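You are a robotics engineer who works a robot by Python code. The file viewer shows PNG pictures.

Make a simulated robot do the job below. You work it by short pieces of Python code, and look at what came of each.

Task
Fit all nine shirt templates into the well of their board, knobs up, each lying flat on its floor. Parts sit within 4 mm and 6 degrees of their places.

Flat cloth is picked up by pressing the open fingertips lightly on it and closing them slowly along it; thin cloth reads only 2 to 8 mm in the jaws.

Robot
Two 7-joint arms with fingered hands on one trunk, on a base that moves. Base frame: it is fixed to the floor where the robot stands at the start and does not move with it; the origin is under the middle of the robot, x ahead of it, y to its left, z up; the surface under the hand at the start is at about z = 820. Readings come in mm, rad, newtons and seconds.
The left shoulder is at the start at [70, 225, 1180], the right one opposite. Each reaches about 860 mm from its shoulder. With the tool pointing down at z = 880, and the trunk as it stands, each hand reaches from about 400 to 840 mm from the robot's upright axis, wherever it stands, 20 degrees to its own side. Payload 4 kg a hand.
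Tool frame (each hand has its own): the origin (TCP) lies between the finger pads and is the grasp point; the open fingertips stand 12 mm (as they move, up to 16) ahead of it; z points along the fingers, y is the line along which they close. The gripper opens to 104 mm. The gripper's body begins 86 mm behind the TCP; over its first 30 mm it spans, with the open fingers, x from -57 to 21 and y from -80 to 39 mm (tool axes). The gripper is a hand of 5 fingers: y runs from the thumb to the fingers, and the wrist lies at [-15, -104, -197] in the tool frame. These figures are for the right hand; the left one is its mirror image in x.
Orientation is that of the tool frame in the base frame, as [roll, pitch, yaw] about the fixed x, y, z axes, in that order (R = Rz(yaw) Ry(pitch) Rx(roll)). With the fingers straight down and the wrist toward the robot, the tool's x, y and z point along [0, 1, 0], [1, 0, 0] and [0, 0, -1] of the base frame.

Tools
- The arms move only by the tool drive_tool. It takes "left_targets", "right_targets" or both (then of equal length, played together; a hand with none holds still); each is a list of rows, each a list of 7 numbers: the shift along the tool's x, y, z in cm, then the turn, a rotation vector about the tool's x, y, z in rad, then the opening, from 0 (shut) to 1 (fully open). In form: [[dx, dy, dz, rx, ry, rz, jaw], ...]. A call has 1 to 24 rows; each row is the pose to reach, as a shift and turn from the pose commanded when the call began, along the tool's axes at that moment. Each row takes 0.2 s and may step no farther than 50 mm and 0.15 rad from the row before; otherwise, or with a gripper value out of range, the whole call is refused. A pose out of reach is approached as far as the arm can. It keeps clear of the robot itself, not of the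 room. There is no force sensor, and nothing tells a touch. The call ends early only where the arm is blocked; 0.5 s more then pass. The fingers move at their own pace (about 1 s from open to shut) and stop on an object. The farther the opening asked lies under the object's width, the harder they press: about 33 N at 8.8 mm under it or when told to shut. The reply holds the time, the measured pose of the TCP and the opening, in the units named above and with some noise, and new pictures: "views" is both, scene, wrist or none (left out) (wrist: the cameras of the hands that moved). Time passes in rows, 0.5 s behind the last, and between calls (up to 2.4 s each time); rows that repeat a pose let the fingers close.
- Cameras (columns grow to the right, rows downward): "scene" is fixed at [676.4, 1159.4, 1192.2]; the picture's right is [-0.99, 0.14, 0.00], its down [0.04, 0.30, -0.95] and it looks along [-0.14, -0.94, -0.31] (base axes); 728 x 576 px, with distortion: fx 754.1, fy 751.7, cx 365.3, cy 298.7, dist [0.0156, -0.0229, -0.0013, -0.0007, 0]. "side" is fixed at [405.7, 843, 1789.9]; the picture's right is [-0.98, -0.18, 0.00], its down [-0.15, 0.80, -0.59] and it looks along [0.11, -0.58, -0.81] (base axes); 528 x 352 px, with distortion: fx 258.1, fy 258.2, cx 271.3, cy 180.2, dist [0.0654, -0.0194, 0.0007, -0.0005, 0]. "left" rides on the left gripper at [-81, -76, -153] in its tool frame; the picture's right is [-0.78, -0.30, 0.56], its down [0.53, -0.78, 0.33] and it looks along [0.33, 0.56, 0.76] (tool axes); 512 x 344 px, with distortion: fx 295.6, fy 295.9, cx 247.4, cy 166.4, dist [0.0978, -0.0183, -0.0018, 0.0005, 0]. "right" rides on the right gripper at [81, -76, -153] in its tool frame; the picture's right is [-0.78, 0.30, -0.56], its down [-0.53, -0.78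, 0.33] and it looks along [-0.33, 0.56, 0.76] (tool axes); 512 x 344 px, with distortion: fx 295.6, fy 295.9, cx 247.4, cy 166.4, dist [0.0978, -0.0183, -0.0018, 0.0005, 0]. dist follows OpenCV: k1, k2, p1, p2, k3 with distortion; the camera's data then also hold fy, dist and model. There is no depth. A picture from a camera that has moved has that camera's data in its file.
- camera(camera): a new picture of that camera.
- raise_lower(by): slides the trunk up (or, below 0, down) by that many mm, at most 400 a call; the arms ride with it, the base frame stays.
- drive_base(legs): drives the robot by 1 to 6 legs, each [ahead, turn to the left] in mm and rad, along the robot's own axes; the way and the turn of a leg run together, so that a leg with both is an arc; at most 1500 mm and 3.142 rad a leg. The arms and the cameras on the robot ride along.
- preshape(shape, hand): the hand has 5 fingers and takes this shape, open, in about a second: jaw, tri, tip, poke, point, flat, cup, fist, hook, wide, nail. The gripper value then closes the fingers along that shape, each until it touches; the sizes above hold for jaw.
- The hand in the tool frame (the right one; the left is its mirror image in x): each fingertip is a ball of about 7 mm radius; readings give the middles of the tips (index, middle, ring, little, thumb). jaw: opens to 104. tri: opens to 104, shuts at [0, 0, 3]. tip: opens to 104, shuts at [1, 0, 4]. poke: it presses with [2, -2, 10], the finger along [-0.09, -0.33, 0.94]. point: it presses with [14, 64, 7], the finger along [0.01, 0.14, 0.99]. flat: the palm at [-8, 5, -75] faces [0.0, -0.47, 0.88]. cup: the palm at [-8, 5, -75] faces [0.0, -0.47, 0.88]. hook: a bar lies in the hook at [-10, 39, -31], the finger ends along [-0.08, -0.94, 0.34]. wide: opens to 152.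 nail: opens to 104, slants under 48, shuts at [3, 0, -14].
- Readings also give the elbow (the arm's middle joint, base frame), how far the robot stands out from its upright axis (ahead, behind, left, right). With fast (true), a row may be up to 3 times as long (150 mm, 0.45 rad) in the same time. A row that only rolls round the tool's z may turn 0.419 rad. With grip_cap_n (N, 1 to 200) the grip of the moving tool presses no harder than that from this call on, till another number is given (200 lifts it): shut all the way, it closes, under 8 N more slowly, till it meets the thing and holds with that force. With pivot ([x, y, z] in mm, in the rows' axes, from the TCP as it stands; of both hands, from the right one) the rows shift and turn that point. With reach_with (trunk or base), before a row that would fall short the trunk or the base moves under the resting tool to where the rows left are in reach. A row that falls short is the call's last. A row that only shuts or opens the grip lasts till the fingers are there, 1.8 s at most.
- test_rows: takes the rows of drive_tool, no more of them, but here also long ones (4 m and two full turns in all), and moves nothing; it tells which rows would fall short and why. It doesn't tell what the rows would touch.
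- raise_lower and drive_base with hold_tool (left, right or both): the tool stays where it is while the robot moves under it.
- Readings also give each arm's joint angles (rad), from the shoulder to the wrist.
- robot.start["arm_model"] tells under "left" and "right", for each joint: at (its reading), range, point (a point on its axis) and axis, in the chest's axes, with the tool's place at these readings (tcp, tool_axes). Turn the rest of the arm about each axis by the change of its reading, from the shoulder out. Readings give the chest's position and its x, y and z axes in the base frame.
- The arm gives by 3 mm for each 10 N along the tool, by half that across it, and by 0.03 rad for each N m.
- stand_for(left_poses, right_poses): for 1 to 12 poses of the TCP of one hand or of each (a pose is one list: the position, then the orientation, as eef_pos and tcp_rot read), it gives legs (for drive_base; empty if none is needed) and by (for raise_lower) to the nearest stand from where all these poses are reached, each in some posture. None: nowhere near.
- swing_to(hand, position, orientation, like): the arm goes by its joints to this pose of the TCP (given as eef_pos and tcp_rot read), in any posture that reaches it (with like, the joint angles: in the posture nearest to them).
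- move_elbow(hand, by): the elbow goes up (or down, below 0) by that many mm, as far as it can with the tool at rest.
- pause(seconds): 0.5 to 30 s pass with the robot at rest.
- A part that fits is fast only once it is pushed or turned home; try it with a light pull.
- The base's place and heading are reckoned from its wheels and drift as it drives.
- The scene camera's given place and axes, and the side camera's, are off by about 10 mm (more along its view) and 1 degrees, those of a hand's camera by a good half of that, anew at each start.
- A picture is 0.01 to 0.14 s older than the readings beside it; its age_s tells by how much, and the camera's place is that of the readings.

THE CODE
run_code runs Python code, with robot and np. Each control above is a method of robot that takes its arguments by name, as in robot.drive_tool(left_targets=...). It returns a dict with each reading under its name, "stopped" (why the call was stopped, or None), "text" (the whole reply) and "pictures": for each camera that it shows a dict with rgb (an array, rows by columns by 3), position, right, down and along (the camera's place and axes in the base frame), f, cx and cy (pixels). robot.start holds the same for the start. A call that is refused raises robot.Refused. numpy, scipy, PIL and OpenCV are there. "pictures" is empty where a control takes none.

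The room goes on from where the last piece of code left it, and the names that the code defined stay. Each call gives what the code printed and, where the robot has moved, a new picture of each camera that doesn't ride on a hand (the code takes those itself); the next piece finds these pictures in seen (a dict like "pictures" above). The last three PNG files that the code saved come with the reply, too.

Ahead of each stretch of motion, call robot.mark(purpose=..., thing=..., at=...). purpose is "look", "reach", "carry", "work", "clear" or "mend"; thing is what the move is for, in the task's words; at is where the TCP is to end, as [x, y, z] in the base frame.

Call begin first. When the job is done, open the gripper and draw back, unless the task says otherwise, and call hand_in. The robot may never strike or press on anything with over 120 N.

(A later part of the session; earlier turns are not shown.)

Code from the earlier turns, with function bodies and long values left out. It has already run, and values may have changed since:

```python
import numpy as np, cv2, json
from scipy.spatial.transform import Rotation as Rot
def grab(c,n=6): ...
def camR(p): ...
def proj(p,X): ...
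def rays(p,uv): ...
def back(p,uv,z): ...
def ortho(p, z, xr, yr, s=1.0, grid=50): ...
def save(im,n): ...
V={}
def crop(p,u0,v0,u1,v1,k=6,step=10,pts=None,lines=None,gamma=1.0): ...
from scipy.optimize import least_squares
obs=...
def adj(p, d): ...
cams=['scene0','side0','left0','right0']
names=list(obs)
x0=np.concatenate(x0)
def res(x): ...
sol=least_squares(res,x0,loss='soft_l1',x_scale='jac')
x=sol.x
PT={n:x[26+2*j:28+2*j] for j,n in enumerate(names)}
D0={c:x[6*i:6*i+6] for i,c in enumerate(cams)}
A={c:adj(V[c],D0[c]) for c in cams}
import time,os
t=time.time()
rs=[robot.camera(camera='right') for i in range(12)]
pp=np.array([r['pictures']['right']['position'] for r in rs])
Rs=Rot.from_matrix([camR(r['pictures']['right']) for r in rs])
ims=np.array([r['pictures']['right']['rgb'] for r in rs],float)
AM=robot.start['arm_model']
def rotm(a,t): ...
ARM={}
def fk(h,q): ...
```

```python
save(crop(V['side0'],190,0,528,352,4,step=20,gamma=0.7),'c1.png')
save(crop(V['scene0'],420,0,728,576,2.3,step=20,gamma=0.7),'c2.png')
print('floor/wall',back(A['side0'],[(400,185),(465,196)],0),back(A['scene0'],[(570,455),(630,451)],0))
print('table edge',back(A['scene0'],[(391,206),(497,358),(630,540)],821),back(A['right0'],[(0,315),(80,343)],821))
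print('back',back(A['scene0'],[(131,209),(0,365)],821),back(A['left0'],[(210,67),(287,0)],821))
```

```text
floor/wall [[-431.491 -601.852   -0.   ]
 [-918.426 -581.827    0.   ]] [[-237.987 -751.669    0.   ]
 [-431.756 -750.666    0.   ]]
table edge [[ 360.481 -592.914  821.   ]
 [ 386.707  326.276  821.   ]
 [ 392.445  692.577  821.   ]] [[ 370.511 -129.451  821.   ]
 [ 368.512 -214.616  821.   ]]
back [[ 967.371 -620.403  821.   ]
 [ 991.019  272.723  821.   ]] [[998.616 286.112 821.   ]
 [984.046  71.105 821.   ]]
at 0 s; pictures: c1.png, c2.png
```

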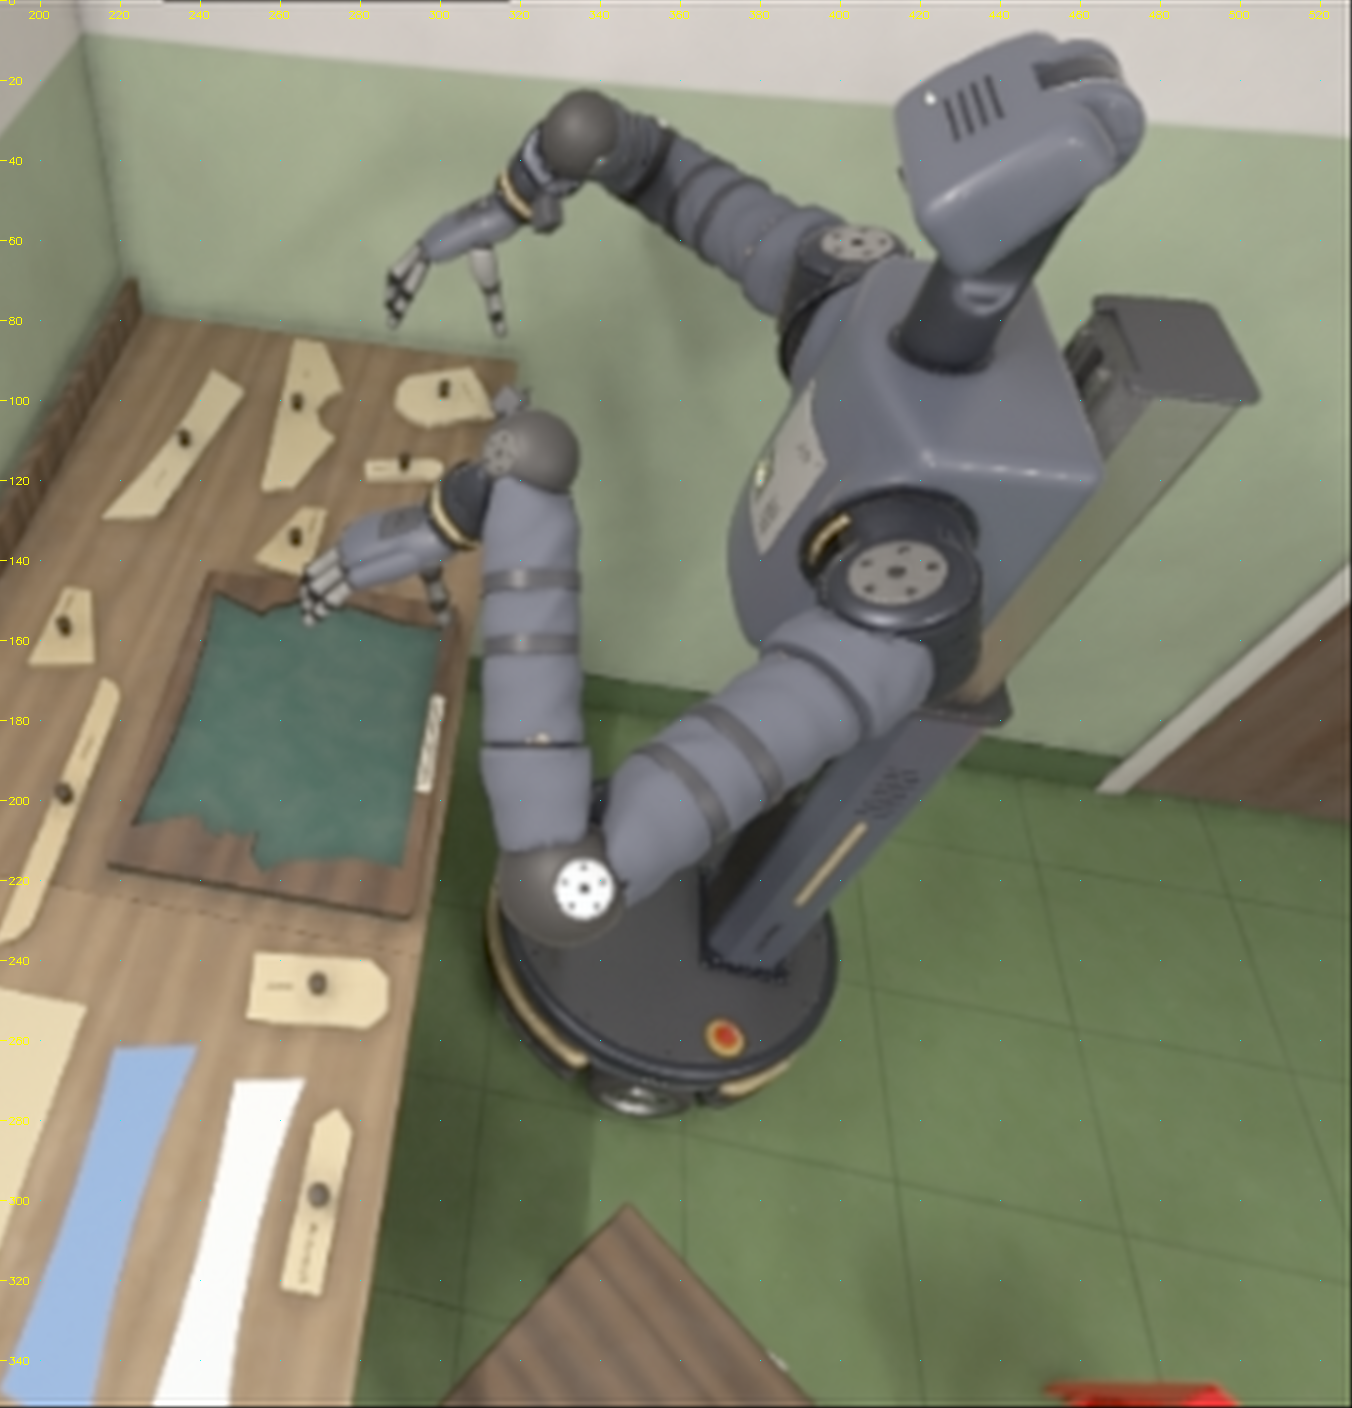

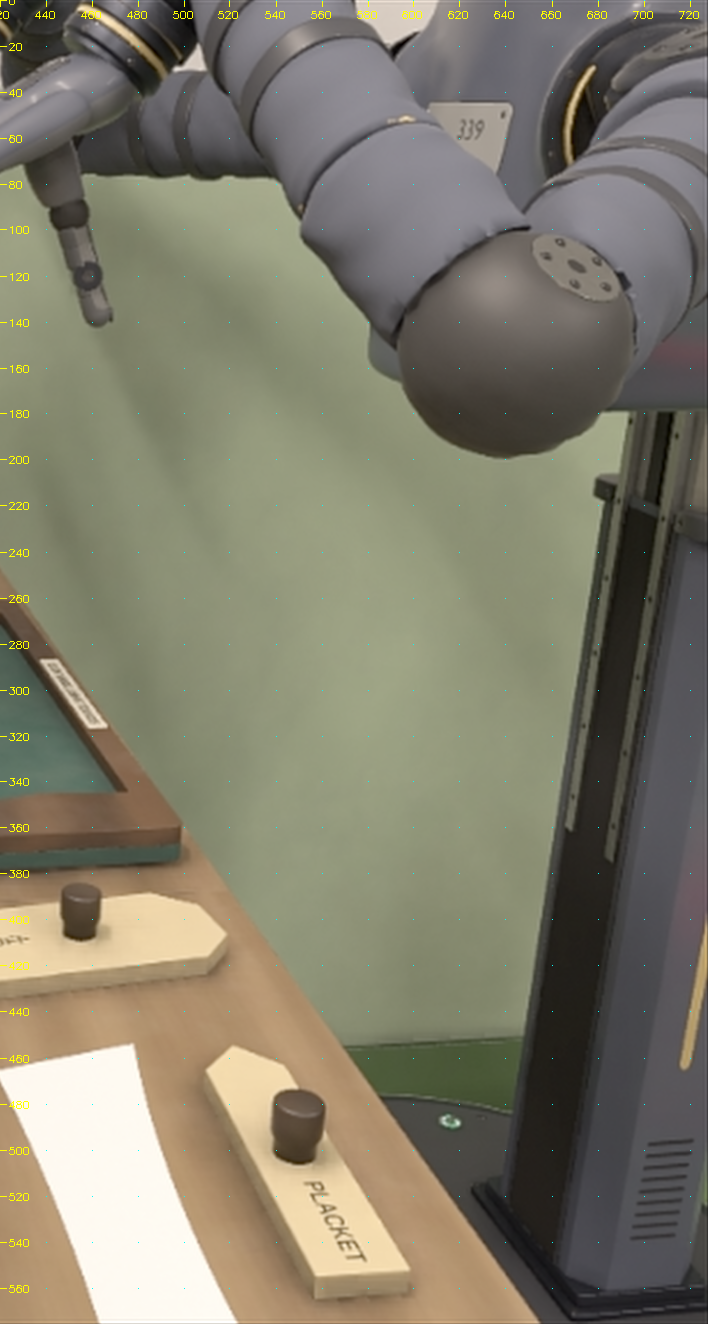

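```python
src=r'''
import numpy as np, cv2
from scipy.special import erf
from scipy.spatial.transform import Rotation as Rot
def rv2m(v):
    t=np.linalg.norm(v)
    if t<1e-12: return np.eye(3)
    a=v/t; K=np.array([[0,-a[2],a[1]],[a[2],0,-a[0]],[-a[1],a[0],0]]); return np.eye(3)+np.sin(t)*K+(1-np.cos(t))*K@K
def Rz(t): c,s=np.cos(t),np.sin(t); return np.array([[c,-s,0],[s,c,0],[0,0,1.]])
# ---- outlines in the solved orientation, origin = knob axis, CCW from above
def symY(h,dy):   # h: half outline on +y side from far to near
    h=np.array(h,float); m=h[::-1].copy(); m[:,1]*=-1
    if abs(h[0,1])<1e-9: m=m[:-1]
    if abs(h[-1,1])<1e-9: m=m[1:]
    return np.vstack([h,m])+[0,dy]
def symX(h,dx):   # h: half outline on +x side from -y to +y
    h=np.array(h,float); m=h[::-1].copy(); m[:,0]*=-1
    if abs(h[0,0])<1e-9: m=m[:-1]
    if abs(h[-1,0])<1e-9: m=m[1:]
    return np.vstack([h,m])+[dx,0]
def outline(n,s):
    if n=='collar':
        xn,h1,xt,h2,x0,x1,x2,x3,dy=s
        return symY([(x0,0),(x1,h2/4),(x2,h2/2),(x3,h2*.75),(xt,h2),(xn,h1)],dy)
    if n=='stand':
        xf,h1,xm,h2,xn,h3,dy=s; return symY([(xf,h1),(xm,h2),(xn,h3)],dy)
    if n=='yoke':
        x0,x1,h1,x2,h2,x3,h3,x4,h4,dy=s; return symY([(x0,0),(x1,h1),(x2,h2),(x3,h3),(x4,h4)],dy)
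    if n=='pocket':
        x0,h0,x1,h1,x2,h2,x3,dy=s; return symY([(x0,h0),(x1,h1),(x2,h2),(x3,0)],dy)
    if n=='cuff':
        y0,w0,y1,w1,y2,dx=s; return symX([(w0,y0),(w1,y1),(w1,y2)],dx)
    if n=='placket':
        y0,w,y1,y2,dx=s; return symX([(w,y0),(w,y1),(0,y2)],dx)
    if n=='tab':
        y0,w,y1,y2,dx=s; a=np.linspace(0,np.pi/2,5)
        h=[(w,y0)]+[(w*np.cos(t) if t<1.57 else 0,y1+(y2-y1)*np.sin(t)) for t in a]; return symX(h,dx)
    if n in('facA','facB','well'): return np.array(s).reshape(-1,2)
def camworld(v,P):
    # camera pose (C, R rows=axes) in the world for view v
    R=v['R0']; C=v['position'].astype(float)
    d=P['m_'+v['cam']]; C=C+R.T@d[:3]; R=rv2m(d[3:]).T@R
    if v.get('nz'):
        e=P[v['nz']]; Re=rv2m(e[3:]); T=v['tcp']; C=T+Re@(C-T)+e[:3]; R=R@Re.T
    if v.get('st'):
        e=P[v['st']]; Re=rv2m(e[3:]); T=np.array([550.,150,840]); C=T+Re@(C-T)+e[:3]; R=R@Re.T
    return C,R
def project(v,C,R,X):
    Y=(X-C)@R.T; z=np.maximum(Y[:,2],1e-3); x=Y[:,0]/z; y=Y[:,1]/z
    k1,k2,p1,p2,k3=v['dist']; r2=np.minimum(x*x+y*y,2.5); f=1+k1*r2+k2*r2*r2
    return np.stack([v['f']*(x*f+2*p1*x*y+p2*(r2+2*x*x))+v['cx'],v['fy']*(y*f+p1*(r2+2*y*y)+2*p2*x*y)+v['cy']],-1)
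def objpose(key,P):
    # lying: (x,y,yaw) with level by key; free: (x,y,ztop,rx,ry,yaw)
    p=P[key]; H=P['H']   # H: table z, plate thickness, floor z, rim z
    if len(p)==6: return p[:3],rv2m(np.array([p[3],p[4],0]))@Rz(p[5])
    z=H[3] if key.startswith('p_well') else (H[2]+H[1] if '_in' in key else H[0]+H[1])
    return np.array([p[0],p[1],z]),Rz(p[2])
def knobpts(P,kk,ang):
    K=P['K']  # head radius, height, neck radius, neck height
    r=np.where(kk==0,K[2],np.where(kk==3,K[0]-0.6,K[0])); z=np.choose(kk,[0,K[3]+1.5,K[1]-2.0,K[1]-0.3])
    return np.stack([r*np.cos(ang),r*np.sin(ang),z],-1)
def modelpts(m,P):
    t,R=objpose(m['pose'],P)
    if m['kind']=='knob': L=knobpts(P,m['e'],m['t'])
    else:
        O=outline(m['obj'],P['s_'+m['obj']]); e=m['e']; a=O[e]; b=O[(e+1)%len(O)]
        L=np.c_[a+(b-a)*m['t'][:,None],np.zeros(len(e))]
    return L@R.T+t
def sample(im,uv):
    sh=uv.shape[:-1]; u=uv.reshape(-1,uv.shape[-2],2).astype(np.float32)
    from scipy.ndimage import map_coordinates
    return np.stack([map_coordinates(im[c],[uv[...,1].ravel(),uv[...,0].ravel()],order=3,prefilter=False,mode='nearest').reshape(sh) for c in range(3)],-1)
def prep(v):
    from scipy.ndimage import spline_filter
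    v['spl']=[spline_filter(v['rgb'][...,c].astype(float),3) for c in range(3)]
    R=np.array([v['right'],v['down'],v['along']],float); u,s,vt=np.linalg.svd(R); v['R0']=u@vt
def Phi(x): return 0.5*(1+erf(x/np.sqrt(2)))
def fitprof(prof,s,w,sig,rng):
    # prof (n,3) along s (px, outward); top | side (width w) | background.  returns offset, rms, colours
    best=None; ds=np.arange(-rng,rng+1e-6,0.1); c=[]
    x=s[None,:]-ds[:,None]
    a=Phi(x/sig); b=Phi((x-w)/sig)
    Wt=np.clip(np.minimum(x+3.2*sig+1.2,w+3.2*sig+1.2-x),0,1)
    cols=[1-a,b,b*np.clip(x-w,0,None)/3]
    if w>0.25: cols.append(a-b)
    B=np.stack(cols,-1); BW=B*Wt[...,None]
    N=np.einsum('dnk,dnl->dkl',BW,B); r=np.einsum('dnk,nc->dkc',BW,prof)
    N[:,2,2]+=1.0
    if w>0.25:
        lam=0.05; N[:,3,3]+=lam; N[:,0,0]+=lam*SIDE[0]**2; N[:,0,3]-=lam*SIDE[0]; N[:,3,0]-=lam*SIDE[0]
    co=np.linalg.solve(N,r)
    E=(Wt*(prof**2).sum(1)[None]).sum(1)-np.einsum('dkc,dkc->d',co,r)
    mean=np.einsum('dn,nc->dc',Wt,prof)/Wt.sum(1)[:,None]
    E0=(Wt*((prof[None]-mean[:,None])**2).sum(2)).sum(1)
    q=(E+3*Wt.sum(1)*2)/(E0+3*Wt.sum(1)*2)
    i=np.argmin(q)
    if i==0 or i==len(ds)-1: return None
    d=ds[i]+0.1*0.5*(q[i-1]-q[i+1])/(q[i-1]-2*q[i]+q[i+1]+1e-12)
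    return d,q[i],co[i]
SIDE=[0.7]
def inpoly(poly,uv):
    p=poly.astype(np.float32).reshape(-1,1,2)
    return np.array([cv2.pointPolygonTest(p,(float(a),float(b)),True) for a,b in uv])
def knobhull(v,P,pose):
    C,R=camworld(v,P); t,Ro=objpose(pose,P); ang=np.tile(np.linspace(0,2*np.pi,48,endpoint=False),4); kk=np.repeat(np.arange(4),48)
    uv=project(v,C,R,knobpts(P,kk,ang)@Ro.T+t); return uv,kk,ang
def measure(v,P,obj,pose,rng=2.0,others=(),step=3.0,qmax=0.08):
    C,R=camworld(v,P); t,Ro=objpose(pose,P); O=outline(obj,P['s_'+obj]); n=len(O); H,W=v['rgb'].shape[:2]
    well=obj=='well'; th=(P['H'][3]-P['H'][2]) if well else P['H'][1]; SIDE[0]=0.35 if well else 0.75
    X=np.c_[O,np.zeros(n)]@Ro.T+t; U=project(v,C,R,X); sig=v['sig']
    occ=[] if well else [cv2.convexHull(knobhull(v,P,pose)[0].astype(np.float32)).reshape(-1,2)]
    for o2,p2 in others:
        if o2==obj: continue
        t2,R2=objpose(p2,P)
        if o2!='well':
            occ.append(cv2.convexHull(knobhull(v,P,p2)[0].astype(np.float32)).reshape(-1,2))
            if t2[2]>t[2]+3:
                O2=outline(o2,P['s_'+o2])
                for dz in(0,-P['H'][1]): occ.append(project(v,C,R,np.c_[O2,np.full(len(O2),dz)]@R2.T+t2))
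        elif t2[2]>t[2]+3 and '_in' not in pose:
            occ.append(project(v,C,R,np.array([[165,-205,0],[165,220,0],[-162,220,0],[-162,-205,0]])@R2.T+t2))
    out=[]
    for e in range(n):
        a,b=X[e],X[(e+1)%n]; Lp=np.linalg.norm(U[e]-U[(e+1)%n]); Lp=min(Lp,600)
        mar=(1.0 if (obj=='tab' and 1<=e<=8) or (obj=='collar' and (e<4 or e>n-5)) or (well and e in P['_smooth']) else 2.5*sig+0.5)
        if Lp<2*mar+0.5: continue
        k=max(1,int((Lp-2*mar)/step)); ts=(mar+(np.arange(k)+.5)*(Lp-2*mar)/k)/Lp
        Q=a+(b-a)*ts[:,None]; d=(b-a)/np.linalg.norm(b-a); no=np.cross(d,Ro[:,2])*(-1 if well else 1)
        u=project(v,C,R,Q); tg=project(v,C,R,Q+d*.5)-u; tg/=np.linalg.norm(tg,axis=1,keepdims=True)+1e-12
        nn=np.c_[tg[:,1],-tg[:,0]]; o=((project(v,C,R,Q+no*.5)-u)*nn).sum(1); nn*=np.sign(o)[:,None]
        w=np.maximum(((project(v,C,R,Q-Ro[:,2]*th)-u)*nn).sum(1),0)
        ok=(u[:,0]>5)&(u[:,0]<W-6)&(u[:,1]>5)&(u[:,1]<H-6)&((Q-C)@R[2]>30)
        for pl in occ:
            if ok.any(): ok[ok]&=inpoly(pl,u[ok])<-(3*sig+1.5)
        for j in np.nonzero(ok)[0]:
            if v.get('mask') is not None and v['mask'][int(u[j,1]+.5),int(u[j,0]+.5)]: continue
            ww=min(w[j],14); hw=rng+3.2*sig+1.5; s=np.arange(-hw,hw+ww,0.5)
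            pts=u[j]+s[None,:,None]*nn[j]+np.array([-.8,0,.8])[:,None,None]*tg[j]
            prof=sample(v['spl'],pts).mean(0)
            f=fitprof(prof,s,ww,sig,rng)
            if f is None: continue
            dd,q,co=f; top,bg=co[0],co[1]
            if q>qmax*(2.5 if well else 1): continue
            if well:
                if not(top[0]>top[1]*1.12 and top[1]>top[2]*1.0): continue
                if not v.get('anybg') and not(bg[1]>bg[0]*1.08): continue
            else:
                if not(top[0]>top[2]*1.25 and top[1]>top[0]*0.78 and top[0]>105 and top.sum()>bg.sum()*1.12): continue
                if not(bg[0]>bg[2]*1.25 or bg[1]>bg[0]*1.08 or v.get('anybg')): continue
            out.append((e,ts[j],*(u[j]+dd*nn[j]),*nn[j],q,ww))
    if not out: return None
    o=np.array(out)
    return dict(kind='edge',obj=obj,pose=pose,e=o[:,0].astype(int),t=o[:,1],uv=o[:,2:4],n=o[:,4:6],q=o[:,6],w=o[:,7],view=v)
def measknob(v,P,obj,pose,rng=2.0):
    uv,kk,ang=knobhull(v,P,pose); H,W=v['rgb'].shape[:2]; sig=v['sig']; out=[]
    if not(8<uv[:,0].min() and uv[:,0].max()<W-8 and 8<uv[:,1].min() and uv[:,1].max()<H-8): return None
    size=np.ptp(uv,axis=0).min()
    if size<7: return None
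    for th in np.linspace(0,2*np.pi,int(min(40,size*1.6)),endpoint=False):
        nn=np.array([np.cos(th),np.sin(th)]); j=np.argmax(uv@nn); u=uv[j]
        if v.get('mask') is not None and v['mask'][int(u[1]+.5),int(u[0]+.5)]: continue
        hw=rng+3.2*sig+1.5; s=np.arange(-hw,hw,0.5); prof=sample(v['spl'],(u+s[:,None]*nn)[None])[0]
        f=fitprof(prof,s,0,sig,rng)
        if f is None: continue
        dd,q,co=f
        if q>0.08 or co[1].sum()<co[0].sum()*1.4 or co[1][0]<co[1][2]*1.2: continue
        out.append((kk[j],ang[j],*(u+dd*nn),*nn,q,0))
    if len(out)<4: return None
    o=np.array(out)
    return dict(kind='knob',obj=obj,pose=pose,e=o[:,0].astype(int),t=o[:,1],uv=o[:,2:4],n=o[:,4:6],q=o[:,6],w=o[:,7],view=v)
def mres(m,P):
    v=m['view']; C,R=camworld(v,P)
    r=((m['uv']-project(v,C,R,modelpts(m,P)))*m['n']).sum(1)
    b=P['b_'+v['cam']]
    if m['kind']=='knob': return r+b[0]-b[3]
    return r-(np.where(m['w']>0.25,b[2],0) if m['obj']=='well' else b[0]+np.where(m['w']>0.25,b[1],0))
def mkeys(m):
    v=m['view']; k=['m_'+v['cam'],'b_'+v['cam'],m['pose'],'H','K' if m['kind']=='knob' else 's_'+m['obj']]
    return k+[v[x] for x in('nz','st') if v.get(x)]
def solve(P,M,PR,free=None,extra=(),it=6,sig=0.3,verbose=False):
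    keys=[]
    for k in [k for m in M for k in mkeys(m)]+[k for f,ks in extra for k in ks]:
        if k not in keys and (free is None or free(k)): keys.append(k)
    ix={};n=0
    for k in keys: ix[k]=np.arange(n,n+len(P[k])); n+=len(P[k])
    def jac(f,ks):
        r=f(P); ks=[k for k in ks if k in ix]; J=[]
        for k in ks:
            for i in range(len(P[k])):
                o=P[k][i]; P[k][i]=o+1e-5; J.append((f(P)-r)/1e-5); P[k][i]=o
        return r,(np.array(J).T if J else None),(np.concatenate([ix[k] for k in ks]) if ks else None)
    for _ in range(it):
        N=np.zeros((n,n)); g=np.zeros(n)
        for m in M:
            r,J,I=jac(lambda P:mres(m,P),mkeys(m))
            if J is None: continue
            s=sig*(1.5 if m['kind']=='knob' else 1)*m['view'].get('sw',1)*np.where(m['w']>0.25,1.3,1)
            w=1/s**2/(1+(r/s/1.5)**2)
            cnt=np.bincount(m['e'])[m['e']]; w=w/np.sqrt(1+cnt/8.)
            N[np.ix_(I,I)]+=J.T@(J*w[:,None]); g[I]+=J.T@(w*r)
        for f,ks in extra:
            r,J,I=jac(f,ks)
            if J is not None: N[np.ix_(I,I)]+=J.T@J; g[I]+=J.T@r
        for k in keys:
            mu,sd=PR.get(k,(P[k],100.)); w=np.ones(len(P[k]))/np.asarray(sd,float)**2
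            N[ix[k],ix[k]]+=w; g[ix[k]]+=w*(P[k]-mu)
        dx=-np.linalg.solve(N,g)
        for k in keys: P[k]=P[k]+dx[ix[k]]
        if np.abs(dx).max()<2e-3: break
    Cv=np.linalg.inv(N); return {k:np.sqrt(np.diag(Cv)[ix[k]]) for k in keys}
'''
open('vis.py','w').write(src); exec(src)
P={};PR={}
P['H']=np.array([821.,9.5,831.5,842.]); PR['H']=(P['H'].copy(),[5,2,5,5])
P['K']=np.array([9.,22.,7.5,8.]); PR['K']=(P['K'].copy(),[2,3,2,.01])
for c in ['scene','side','left','right']:
    P['m_'+c]=D0[c+'0'].copy(); s=1 if c in('scene','side') else .55
    PR['m_'+c]=(np.zeros(6),np.array([6,6,10,.012,.012,.012])*s)
    P['b_'+c]=np.zeros(4); PR['b_'+c]=(np.zeros(4),[.1,.15,.15,.15])
SH={'collar':[-28,147.5,38,175,26,26.7,29,32.7,0],'stand':[14.5,147.5,2.5,165,-14.5,171,0],'yoke':[24,36,35,58,55,16,167,-30,171,0],
'pocket':[61,55,-42,55,-64,35,-76,0],'cuff':[-66,16,-49,33,64,0],'placket':[-68,16.3,60,77,0],'tab':[-53,16.3,40,56,0],
'facA':[29,-72,29,57,-45,40,-4,-72],'facB':[29,-57,29,72,-4,72,-45,-40]}
for n,s in SH.items(): P['s_'+n]=np.array(s,float); PR['s_'+n]=(P['s_'+n].copy(),3.)
def rigid(L,Wd):
    L=np.array(L);Wd=np.array(Wd); a=L-L.mean(0); b=Wd-Wd.mean(0)
    th=np.arctan2((a[:,0]*b[:,1]-a[:,1]*b[:,0]).sum(),(a*b).sum()); t=Wd.mean(0)-Rz(th)[:2,:2]@L.mean(0); return np.r_[t,th]
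o=lambda n:outline(n,P['s_'+n])
cor={'collar':[(4,'C1'),(5,'C2'),(6,'C3'),(7,'C4')],'stand':[(2,'S1'),(1,'S2'),(0,'S3'),(3,'S4')],'yoke':[(4,'Y1'),(3,'Y2'),(2,'Y3'),(7,'Y7'),(5,'Y9'),(0,'Y5')],
'pocket':[(0,'K2'),(6,'K1')],'cuff':[(2,'U1'),(3,'U2'),(4,'U3'),(5,'U4'),(0,'U5'),(1,'U6')],'placket':[(2,'P1'),(3,'P2'),(4,'P3'),(0,'P4'),(1,'P5')],
'tab':[(0,'T1'),(10,'T2'),(5,'T3')],'facA':[(1,'FA1'),(2,'FA2'),(3,'FA3'),(0,'FA4')],'facB':[(3,'FB1'),(0,'FB2'),(1,'FB3'),(2,'FB4')]}
for n,c in cor.items():
    best=None
    for cc in [c,[(i,k) for (i,_),(_,k) in zip(c,c[::-1])]] if n in('pocket',) else [c]:
        p=rigid([o(n)[i] for i,k in cc],[PT[k] for i,k in cc])
        err=np.array([Rz(p[2])[:2,:2]@o(n)[i]+p[:2]-PT[k] for i,k in cc])
        print(n,p[:2].round(1),np.degrees(p[2]).round(1),np.linalg.norm(err,axis=1).round(1))
        if best is None: best=p
    P['p_'+n]=best
```

```text
collar [ 812.9 -296.8] -11.0 [0.7 1.5 1.5 2.5]
stand [784.4 303.7] 179.8 [0.4 0.8 0.5 0.7]
yoke [ 636.3 -407.8] 3.9 [91.6  1.5 83.7 83.1 91.3 17.5]
pocket [ 464.2 -477.9] -155.9 [0.6 0.6]
pocket [ 352.8 -527.6] 24.1 [0.6 0.6]
cuff [477.7 465.1] -83.6 [0.7 0.8 1.  0.6 0.5 1. ]
placket [443.7 646.3] 177.8 [0.4 0.4 0.1 0.2 0.7]
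tab [ 499.8 -304.5] 103.0 [0.3 0.4 0.2]
facA [861.8  71.5] -1.3 [0.1 0.3 0.3 0.3]
facB [ 620.2 -130.7] 178.5 [1.1 1.5 1.2 1.3]
at 0 s; pictures: none, as the robot has not moved
```

```python
c=[(5,'Y1'),(6,'Y2'),(7,'Y3'),(2,'Y7'),(4,'Y9'),(0,'Y5')]
P['p_yoke']=rigid([o('yoke')[i] for i,k in c],[PT[k] for i,k in c]); print(P['p_yoke'])
FR,FL=PT['W_FR'],PT['W_FL']
far=[FR+(FL-FR)*t-np.array([12*(1-(2*t-1)**2),0]) for t in np.arange(1,8)/8]
rnd=[(600.5,316.5),(594.5,320.5),(588.5,321.5),(582.5,320.5),(576.5,316.5)]
Wv=[FR]+far+[FL]+[PT['W_'+k] for k in['L1','L2','L3','L4']]+rnd+[PT['W_'+k] for k in['L5','L6','L7','L8','L9','NL','NR','R8','R7','R6','R5','R4','R3','R2','R1']]
Wv=np.array(Wv); P['p_well']=np.array([557.,155,0]); PR['p_well']=(P['p_well'].copy(),[.01,.01,1e-5])
P['s_well']=(Wv-P['p_well'][:2]).ravel(); PR['s_well']=(P['s_well'].copy(),2.)
P['_smooth']=list(range(0,8))+list(range(12,18))
def handmask(v,dil=5):
    im=cv2.GaussianBlur(v['rgb'].astype(np.float32),(0,0),1.0); r,g,b=im[...,0],im[...,1],im[...,2]
    m=((r<b*1.22)&(g<r*1.10)).astype(np.uint8)
    m=cv2.morphologyEx(m,cv2.MORPH_OPEN,np.ones((5,5),np.uint8)); m=cv2.morphologyEx(m,cv2.MORPH_CLOSE,np.ones((9,9),np.uint8))
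    n,lab,st,_=cv2.connectedComponentsWithStats(m); keep=np.isin(lab,[i for i in range(1,n) if st[i,4]>1200])
    return cv2.dilate(keep.astype(np.uint8),cv2.getStructuringElement(cv2.MORPH_ELLIPSE,(2*dil+1,2*dil+1)))>0
for c in ['scene','side','left','right']:
    v=V[c+'0']; prep(v); v['sig']={'scene':.6,'side':.65,'left':.8,'right':.8}[c]; v['name']=c+'0'
    if c in('left','right'): v['mask']=handmask(v)
m=np.zeros((352,528),np.uint8); cv2.fillPoly(m,[np.array([(263,143),(275,130),(296,126),(300,113),(310,105),(311,95),(345,95),(345,240),(307,240),(307,158),(297,158),(293,146),(278,151),(268,159),(263,156)])],1); V['side0']['mask']=m>0
PIECES=list(SH)
def measall(v,objs,rng):
    M=[]
    for ob,pose in objs:
        m=measure(v,P,ob,pose,rng,others=objs)
        if m: M.append(m)
        if ob!='well':
            m=measknob(v,P,ob,pose,rng)
            if m: M.append(m)
    return M
objs0=[('well','p_well')]+[(n,'p_'+n) for n in PIECES]
def show(v,objs,M=(),box=None,k=3,gamma=.8,mask=False):
    C,R=camworld(v,P); L=[]
    for ob,pose in objs:
        t,Ro=objpose(pose,P); O=outline(ob,P['s_'+ob]); O=np.vstack([O,O[:1]])
        O=np.vstack([np.linspace(a,b,6) for a,b in zip(O[:-1],O[1:])]); X=np.c_[O,np.zeros(len(O))]@Ro.T+t
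        if ((X-C)@R[2]).min()<20: continue
        L.append((project(v,C,R,X),(0,90,255)))
        if ob!='well':
            h=cv2.convexHull(knobhull(v,P,pose)[0].astype(np.float32)).reshape(-1,2); L.append((np.vstack([h,h[:1]]),(0,255,255)))
    H,W=v['rgb'].shape[:2]; box=box or(0,0,W,H)
    vv=v
    if mask and v.get('mask') is not None:
        vv=dict(v); vv['rgb']=v['rgb']+v['mask'][...,None]*np.array([30,0,40])
    return crop(vv,*box,k,0,pts=[u for m in M if m['view'] is v for u in m['uv']],lines=L,gamma=gamma)
t=time.time()
for rng in [3,2,1.5]:
    M0=sum([measall(V[c],objs0,rng) for c in cams],[])
    sd=solve(P,M0,PR,it=4)
    print(rng,time.time()-t,{c:(sum(len(m['e']) for m in M0 if m['view'] is V[c]),np.round(1.48*np.median(np.abs(np.concatenate([mres(m,P) for m in M0 if m['view'] is V[c]]))),2)) for c in cams})
for k in P:
    if k in sd and k!='s_well': print(k,P[k],'+-',sd[k].round(2))
save(np.vstack([show(V[c],objs0,M0,k=2.6,mask=True) for c in['left0','right0']]),'c1.png'); save(show(V['scene0'],objs0,M0,(90,190,620,576),3),'c2.png')
```

```text
[ 668.069 -405.724   -3.079]
3 5.1405558586120605 {'scene0': (716, np.float64(0.13)), 'side0': (182, np.float64(0.16)), 'left0': (296, np.float64(0.07)), 'right0': (409, np.float64(0.14))}
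2 9.524963140487671 {'scene0': (719, np.float64(0.11)), 'side0': (178, np.float64(0.17)), 'left0': (300, np.float64(0.08)), 'right0': (401, np.float64(0.13))}
1.5 13.827462434768677 {'scene0': (715, np.float64(0.11)), 'side0': (180, np.float64(0.15)), 'left0': (298, np.float64(0.09)), 'right0': (403, np.float64(0.11))}
H [820.215   9.374 831.5   841.782] +- [2.65 1.88 5.   2.18]
K [ 9.481 22.259  7.855  8.   ] +- [0.12 0.22 0.15 0.01]
m_scene [ 2.248 -3.54  -5.819 -0.018  0.    -0.01 ] +- [1.97 2.14 2.33 0.   0.   0.  ]
b_scene [ 0.1   -0.051 -0.041 -0.154] +- [0.06 0.1  0.09 0.08]
m_side [ 4.615 -0.409  3.194  0.007  0.    -0.001] +- [3.08 2.54 3.04 0.   0.   0.  ]
b_side [ 0.049 -0.046  0.01   0.   ] +- [0.05 0.1  0.1  0.15]
m_left [-0.792 -0.812  2.659  0.003  0.002  0.017] +- [1.53 1.12 1.8  0.   0.   0.  ]
b_left [ 0.154  0.206  0.051 -0.045] +- [0.07 0.12 0.11 0.1 ]
m_right [ 0.434  1.559  1.009 -0.002  0.003 -0.005] +- [1.85 1.45 1.86 0.   0.   0.  ]
b_right [ 0.134 -0.078 -0.021 -0.154] +- [0.07 0.12 0.12 0.09]
s_collar [-26.86  146.156  38.176 173.929  25.203  26.52   28.809  33.44    0.397] +- [0.46 0.95 0.82 1.06 0.96 0.61 0.61 0.65 0.72]
s_stand [ 11.989 149.573   3.127 164.102 -13.767 169.79   -0.456] +- [0.23 1.6  1.43 1.26 0.21 1.04 0.51]
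s_yoke [ 25.155  37.404  34.059  56.727  52.605  13.384 166.103 -25.887 169.794  -0.485] +- [1.15 1.52 1.98 0.67 1.06 0.78 1.12 0.38 1.09 0.61]
s_pocket [ 61.195  55.374 -41.986  55.166 -62.631  34.539 -74.133   0.236] +- [1.22 1.65 2.9  1.39 2.35 2.87 2.31 1.5 ]
s_cuff [-66.507  15.703 -48.851  33.511  64.765  -0.409] +- [0.36 0.93 0.93 0.19 0.32 0.42]
s_placket [-68.948  16.193  59.003  76.304   0.003] +- [0.35 0.09 0.64 0.66 0.16]
s_tab [-53.509  16.214  38.863  54.723   0.195] +- [0.37 0.19 1.26 0.48 0.33]
s_facA [ 27.033 -72.503  27.515  55.027 -46.347  36.83   -4.996 -72.888] +- [1.71 2.61 1.33 1.01 1.   1.22 1.75 2.55]
s_facB [ 23.135 -54.502  23.632  71.543  -5.081  71.446 -46.983 -37.774] +- [1.3  0.67 1.65 0.95 1.64 0.84 0.93 1.12]
p_collar [ 812.696 -296.985   -0.194] +- [1.11 1.28 0.  ]
p_stand [785.155 302.75    3.136] +- [0.65 0.75 0.  ]
p_yoke [ 671.216 -406.999   -3.081] +- [1.22 1.5  0.  ]
p_pocket [ 464.004 -477.271   -2.679] +- [1.41 2.36 0.02]
p_cuff [476.835 463.929  -1.462] +- [0.76 0.91 0.  ]
p_placket [442.404 644.941   3.104] +- [1.06 1.15 0.  ]
p_tab [ 498.917 -305.643    1.797] +- [1.03 1.25 0.  ]
p_facA [863.92   73.518  -0.019] +- [0.74 0.77 0.02]
p_facB [ 619.06  -130.147    3.119] +- [0.72 0.78 0.02]
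p_well [557. 155.   0.] +- [0.01 0.01 0.  ]
at 0 s; pictures: c1.png, c2.png
```

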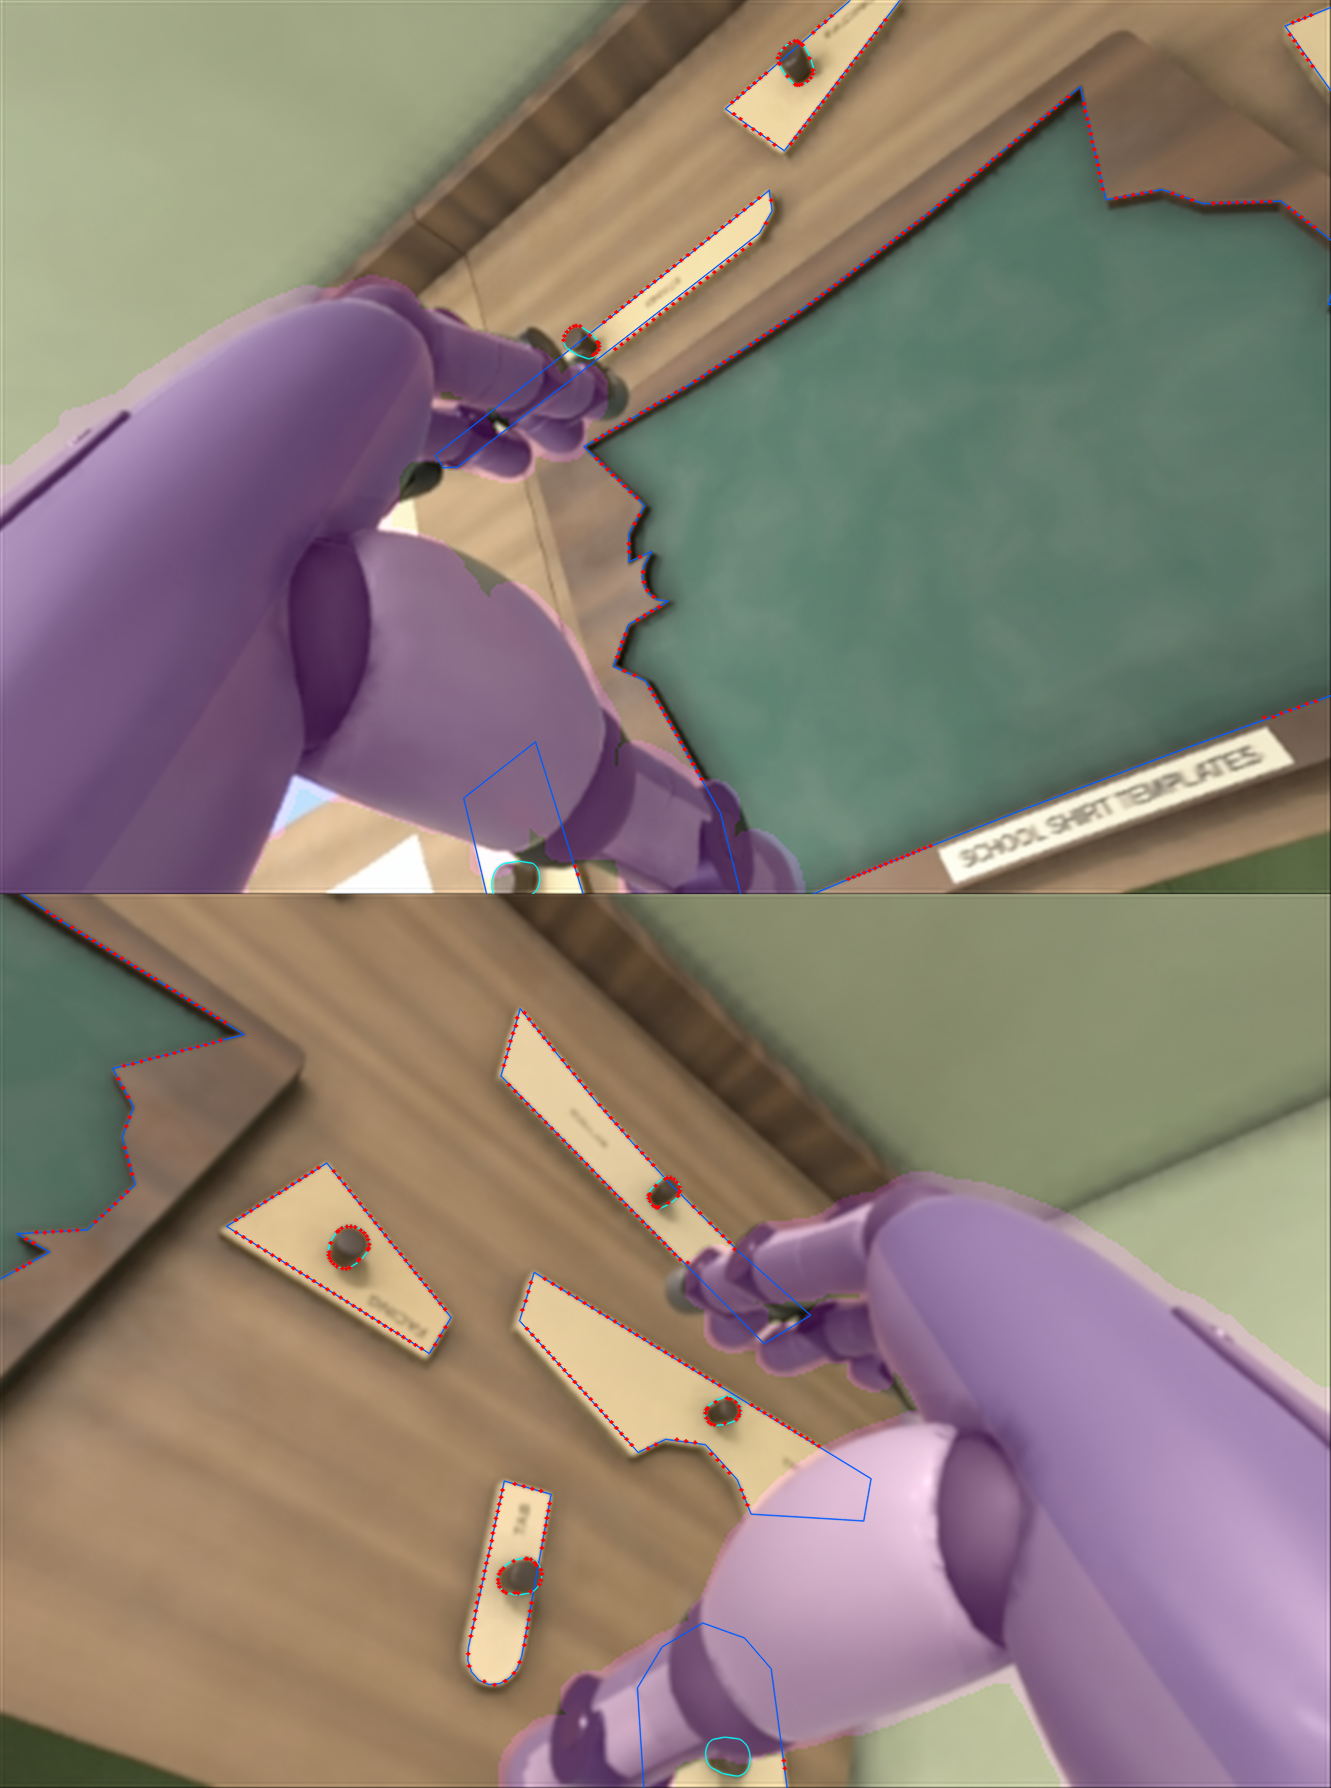

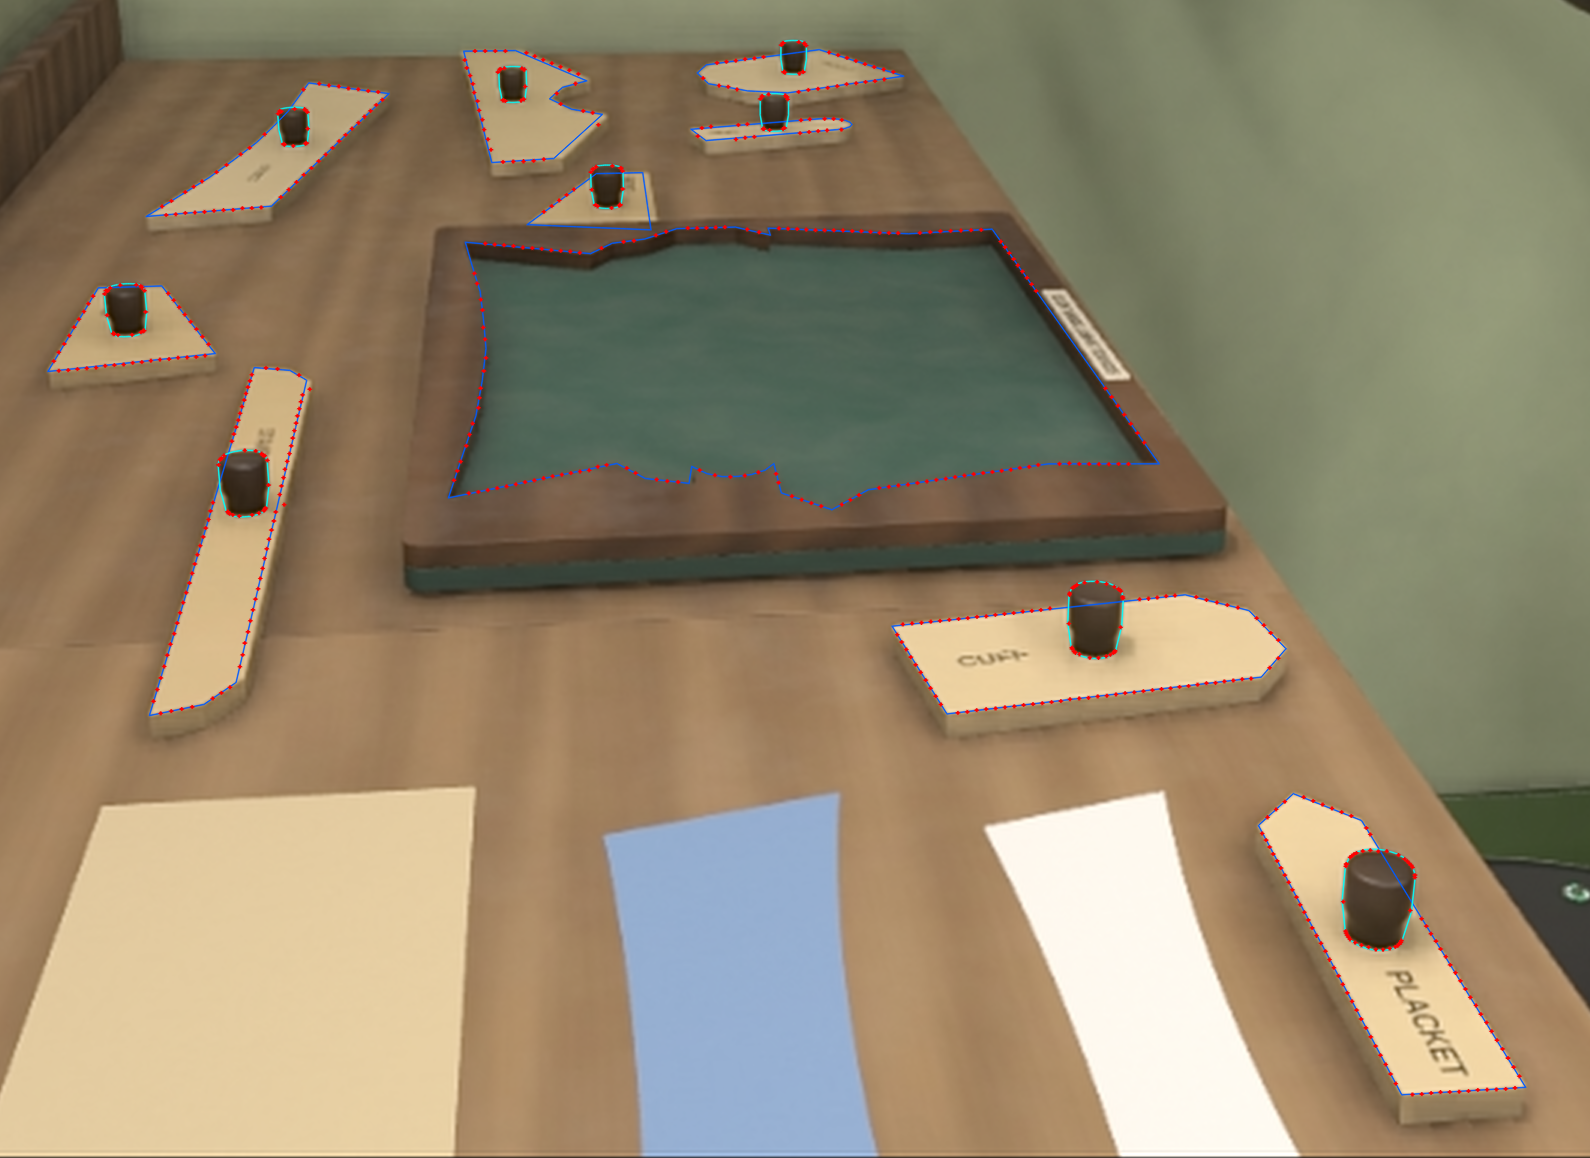

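```python
def fitprof(prof,s,w,sig,rng):
    ds=np.arange(-rng,rng+1e-6,0.1); x=s[None,:]-ds[:,None]
    a=Phi(x/sig); b=Phi((x-w)/sig)
    Wt=np.clip(np.minimum(x+3.2*sig+1.2,w+3.2*sig+1.2-x),0,1)
    S2=(Wt*(prof**2).sum(1)[None]).sum(1)
    def ls(cols,prior):
        B=np.stack(cols,-1); BW=B*Wt[...,None]
        N=np.einsum('dnk,dnl->dkl',BW,B); r=np.einsum('dnk,nc->dkc',BW,prof); N[:,2,2]+=1.0
        if prior:
            lam=0.15; k=SIDE[0]; N[:,3,3]+=lam; N[:,0,0]+=lam*k*k; N[:,0,3]-=lam*k; N[:,3,0]-=lam*k
        co=np.linalg.solve(N,r); return S2-np.einsum('dkc,dkc->d',co,r),co
    sl=b*np.clip(x-w,0,None)/3
    if w>0.25:
        E,co=ls([1-a,b,sl,a-b],True); kmax=0.8 if SIDE[0]>0.5 else 0.7
        E2,co2=ls([1-a+kmax*(a-b),b,sl],False)
        bad=co[:,3].sum(1)>kmax*co[:,0].sum(1); E=np.where(bad,np.maximum(E2,E),E); co[bad,:3]=co2[bad]
    else: E,co=ls([1-a,b,sl],False)
    mean=np.einsum('dn,nc->dc',Wt,prof)/Wt.sum(1)[:,None]
    E0=(Wt*((prof[None]-mean[:,None])**2).sum(2)).sum(1)
    q=(E+6*Wt.sum(1))/(E0+6*Wt.sum(1)); i=np.argmin(q)
    if i==0 or i==len(ds)-1: return None
    d=ds[i]+0.1*0.5*(q[i-1]-q[i+1])/(q[i-1]-2*q[i]+q[i+1]+1e-12)
    return d,q[i],co[i]
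import inspect
_s=src[src.index('def measure('):src.index('def measknob(')].replace('0.35 if well else 0.75','0.35 if well else 0.58'); exec(_s)
for n in ['facA','facB','yoke','stand','collar']: P['s_'+n]=PR['s_'+n][0].copy()*0.5+P['s_'+n]*0.5
for rng in [3.5,3,2,1.5]:
    M0=sum([measall(V[c],objs0,rng) for c in cams],[])
    sd=solve(P,M0,PR,it=4)
    print(rng,{c:(sum(len(m['e']) for m in M0 if m['view'] is V[c]),np.round(1.48*np.median(np.abs(np.concatenate([mres(m,P) for m in M0 if m['view'] is V[c]]))),2)) for c in cams})
for k in P:
    if k in sd and k!='s_well': print(k,P[k],'+-',sd[k].round(2))
print((P['s_well'].reshape(-1,2)+P['p_well'][:2]).round(1).tolist())
save(np.vstack([show(V['left0'],objs0,M0,(200,0,512,150),k=4),show(V['right0'],objs0,M0,(0,30,312,260),k=4)]),'c1.png'); save(show(V['scene0'],objs0,M0,(90,190,420,450),4),'c2.png')
```

```text
3.5 {'scene0': (723, np.float64(0.1)), 'side0': (179, np.float64(0.11)), 'left0': (303, np.float64(0.07)), 'right0': (405, np.float64(0.07))}
3 {'scene0': (726, np.float64(0.09)), 'side0': (180, np.float64(0.1)), 'left0': (299, np.float64(0.06)), 'right0': (405, np.float64(0.07))}
2 {'scene0': (727, np.float64(0.1)), 'side0': (180, np.float64(0.11)), 'left0': (299, np.float64(0.07)), 'right0': (406, np.float64(0.07))}
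1.5 {'scene0': (727, np.float64(0.1)), 'side0': (180, np.float64(0.11)), 'left0': (299, np.float64(0.07)), 'right0': (405, np.float64(0.07))}
H [820.426   9.408 831.5   841.932] +- [2.65 1.88 5.   2.17]
K [ 9.45  22.153  7.8    8.   ] +- [0.12 0.22 0.15 0.01]
m_scene [ 1.926 -3.6   -5.03  -0.018  0.    -0.01 ] +- [1.96 2.14 2.33 0.   0.   0.  ]
b_scene [ 0.018 -0.001 -0.048 -0.194] +- [0.06 0.1  0.09 0.08]
m_side [ 0.94   0.677  3.028  0.009  0.003 -0.003] +- [3.   2.49 3.02 0.   0.   0.  ]
b_side [ 0.05   0.054 -0.022  0.   ] +- [0.05 0.09 0.1  0.15]
m_left [-1.2   -0.713  2.91   0.003  0.002  0.017] +- [1.52 1.11 1.8  0.   0.   0.  ]
b_left [ 0.089  0.113  0.054 -0.069] +- [0.06 0.11 0.11 0.1 ]
m_right [ 0.487  1.32   1.753 -0.001  0.002 -0.006] +- [1.85 1.44 1.85 0.   0.   0.  ]
b_right [ 0.096 -0.009  0.004 -0.172] +- [0.07 0.12 0.12 0.09]
s_collar [-26.876 146.717  38.295 174.636  25.28   26.714  28.963  33.577   0.513] +- [0.44 0.95 0.83 1.05 0.96 0.61 0.6  0.64 0.72]
s_stand [ 14.381 147.016   2.646 164.309 -13.835 169.96   -0.344] +- [0.23 1.34 1.33 1.27 0.21 1.03 0.5 ]
s_yoke [ 25.46   37.147  34.598  60.597  55.263  18.31  165.971 -26.542 170.105  -0.969] +- [1.06 1.36 1.8  0.64 1.14 0.69 1.04 0.36 1.01 0.61]
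s_pocket [ 61.619  55.798 -42.419  56.405 -63.093  34.987 -74.171   0.077] +- [1.23 1.64 2.9  1.37 2.35 2.88 2.31 1.51]
s_cuff [-66.554  15.755 -48.866  33.624  64.764  -0.389] +- [0.36 0.93 0.93 0.18 0.32 0.41]
s_placket [-68.955  16.23   59.003  76.348   0.015] +- [0.35 0.09 0.64 0.65 0.16]
s_tab [-53.608  16.391  38.19   54.592   0.228] +- [0.37 0.19 1.26 0.46 0.32]
s_facA [ 27.114 -72.368  27.526  56.186 -47.12   38.308  -5.128 -72.802] +- [1.7  2.61 1.34 0.91 1.01 1.21 1.74 2.55]
s_facB [ 27.632 -55.39   27.37   71.62   -5.448  71.362 -46.982 -37.885] +- [1.29 0.74 1.62 0.9  1.61 0.73 0.92 1.1 ]
p_collar [ 812.456 -296.101   -0.194] +- [1.11 1.27 0.  ]
p_stand [784.962 302.764   3.137] +- [0.65 0.75 0.  ]
p_yoke [ 671.106 -406.046   -3.077] +- [1.21 1.49 0.  ]
p_pocket [ 464.031 -476.356   -2.691] +- [1.41 2.35 0.02]
p_cuff [476.996 463.805  -1.461] +- [0.76 0.91 0.  ]
p_placket [442.626 644.649   3.103] +- [1.06 1.15 0.  ]
p_tab [ 499.3   -305.178    1.8  ] +- [1.03 1.25 0.  ]
p_facA [863.634  73.639  -0.02 ] +- [0.74 0.77 0.02]
p_facB [ 619.033 -129.864    3.117] +- [0.72 0.78 0.02]
p_well [557. 155.   0.] +- [0.01 0.01 0.  ]
[[700.7, -21.3], [696.7, 21.7], [692.4, 65.7], [690.8, 109.1], [689.4, 153.1], [691.1, 196.7], [693.7, 240.3], [698.8, 284.2], [704.0, 329.5], [636.3, 301.7], [625.8, 318.8], [608.7, 326.0], [606.1, 308.5], [600.7, 316.8], [594.7, 320.6], [588.5, 321.1], [582.9, 319.8], [576.8, 316.0], [572.5, 309.4], [573.1, 340.1], [555.5, 359.1], [538.3, 341.0], [460.2, 322.9], [414.9, 328.3], [412.0, -14.9], [459.6, -11.3], [535.4, -30.4], [535.7, -16.9], [553.2, -34.5], [585.4, -34.9], [604.3, -16.9], [622.2, -10.8], [634.7, 7.1]]
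at 0 s; pictures: c1.png, c2.png
```

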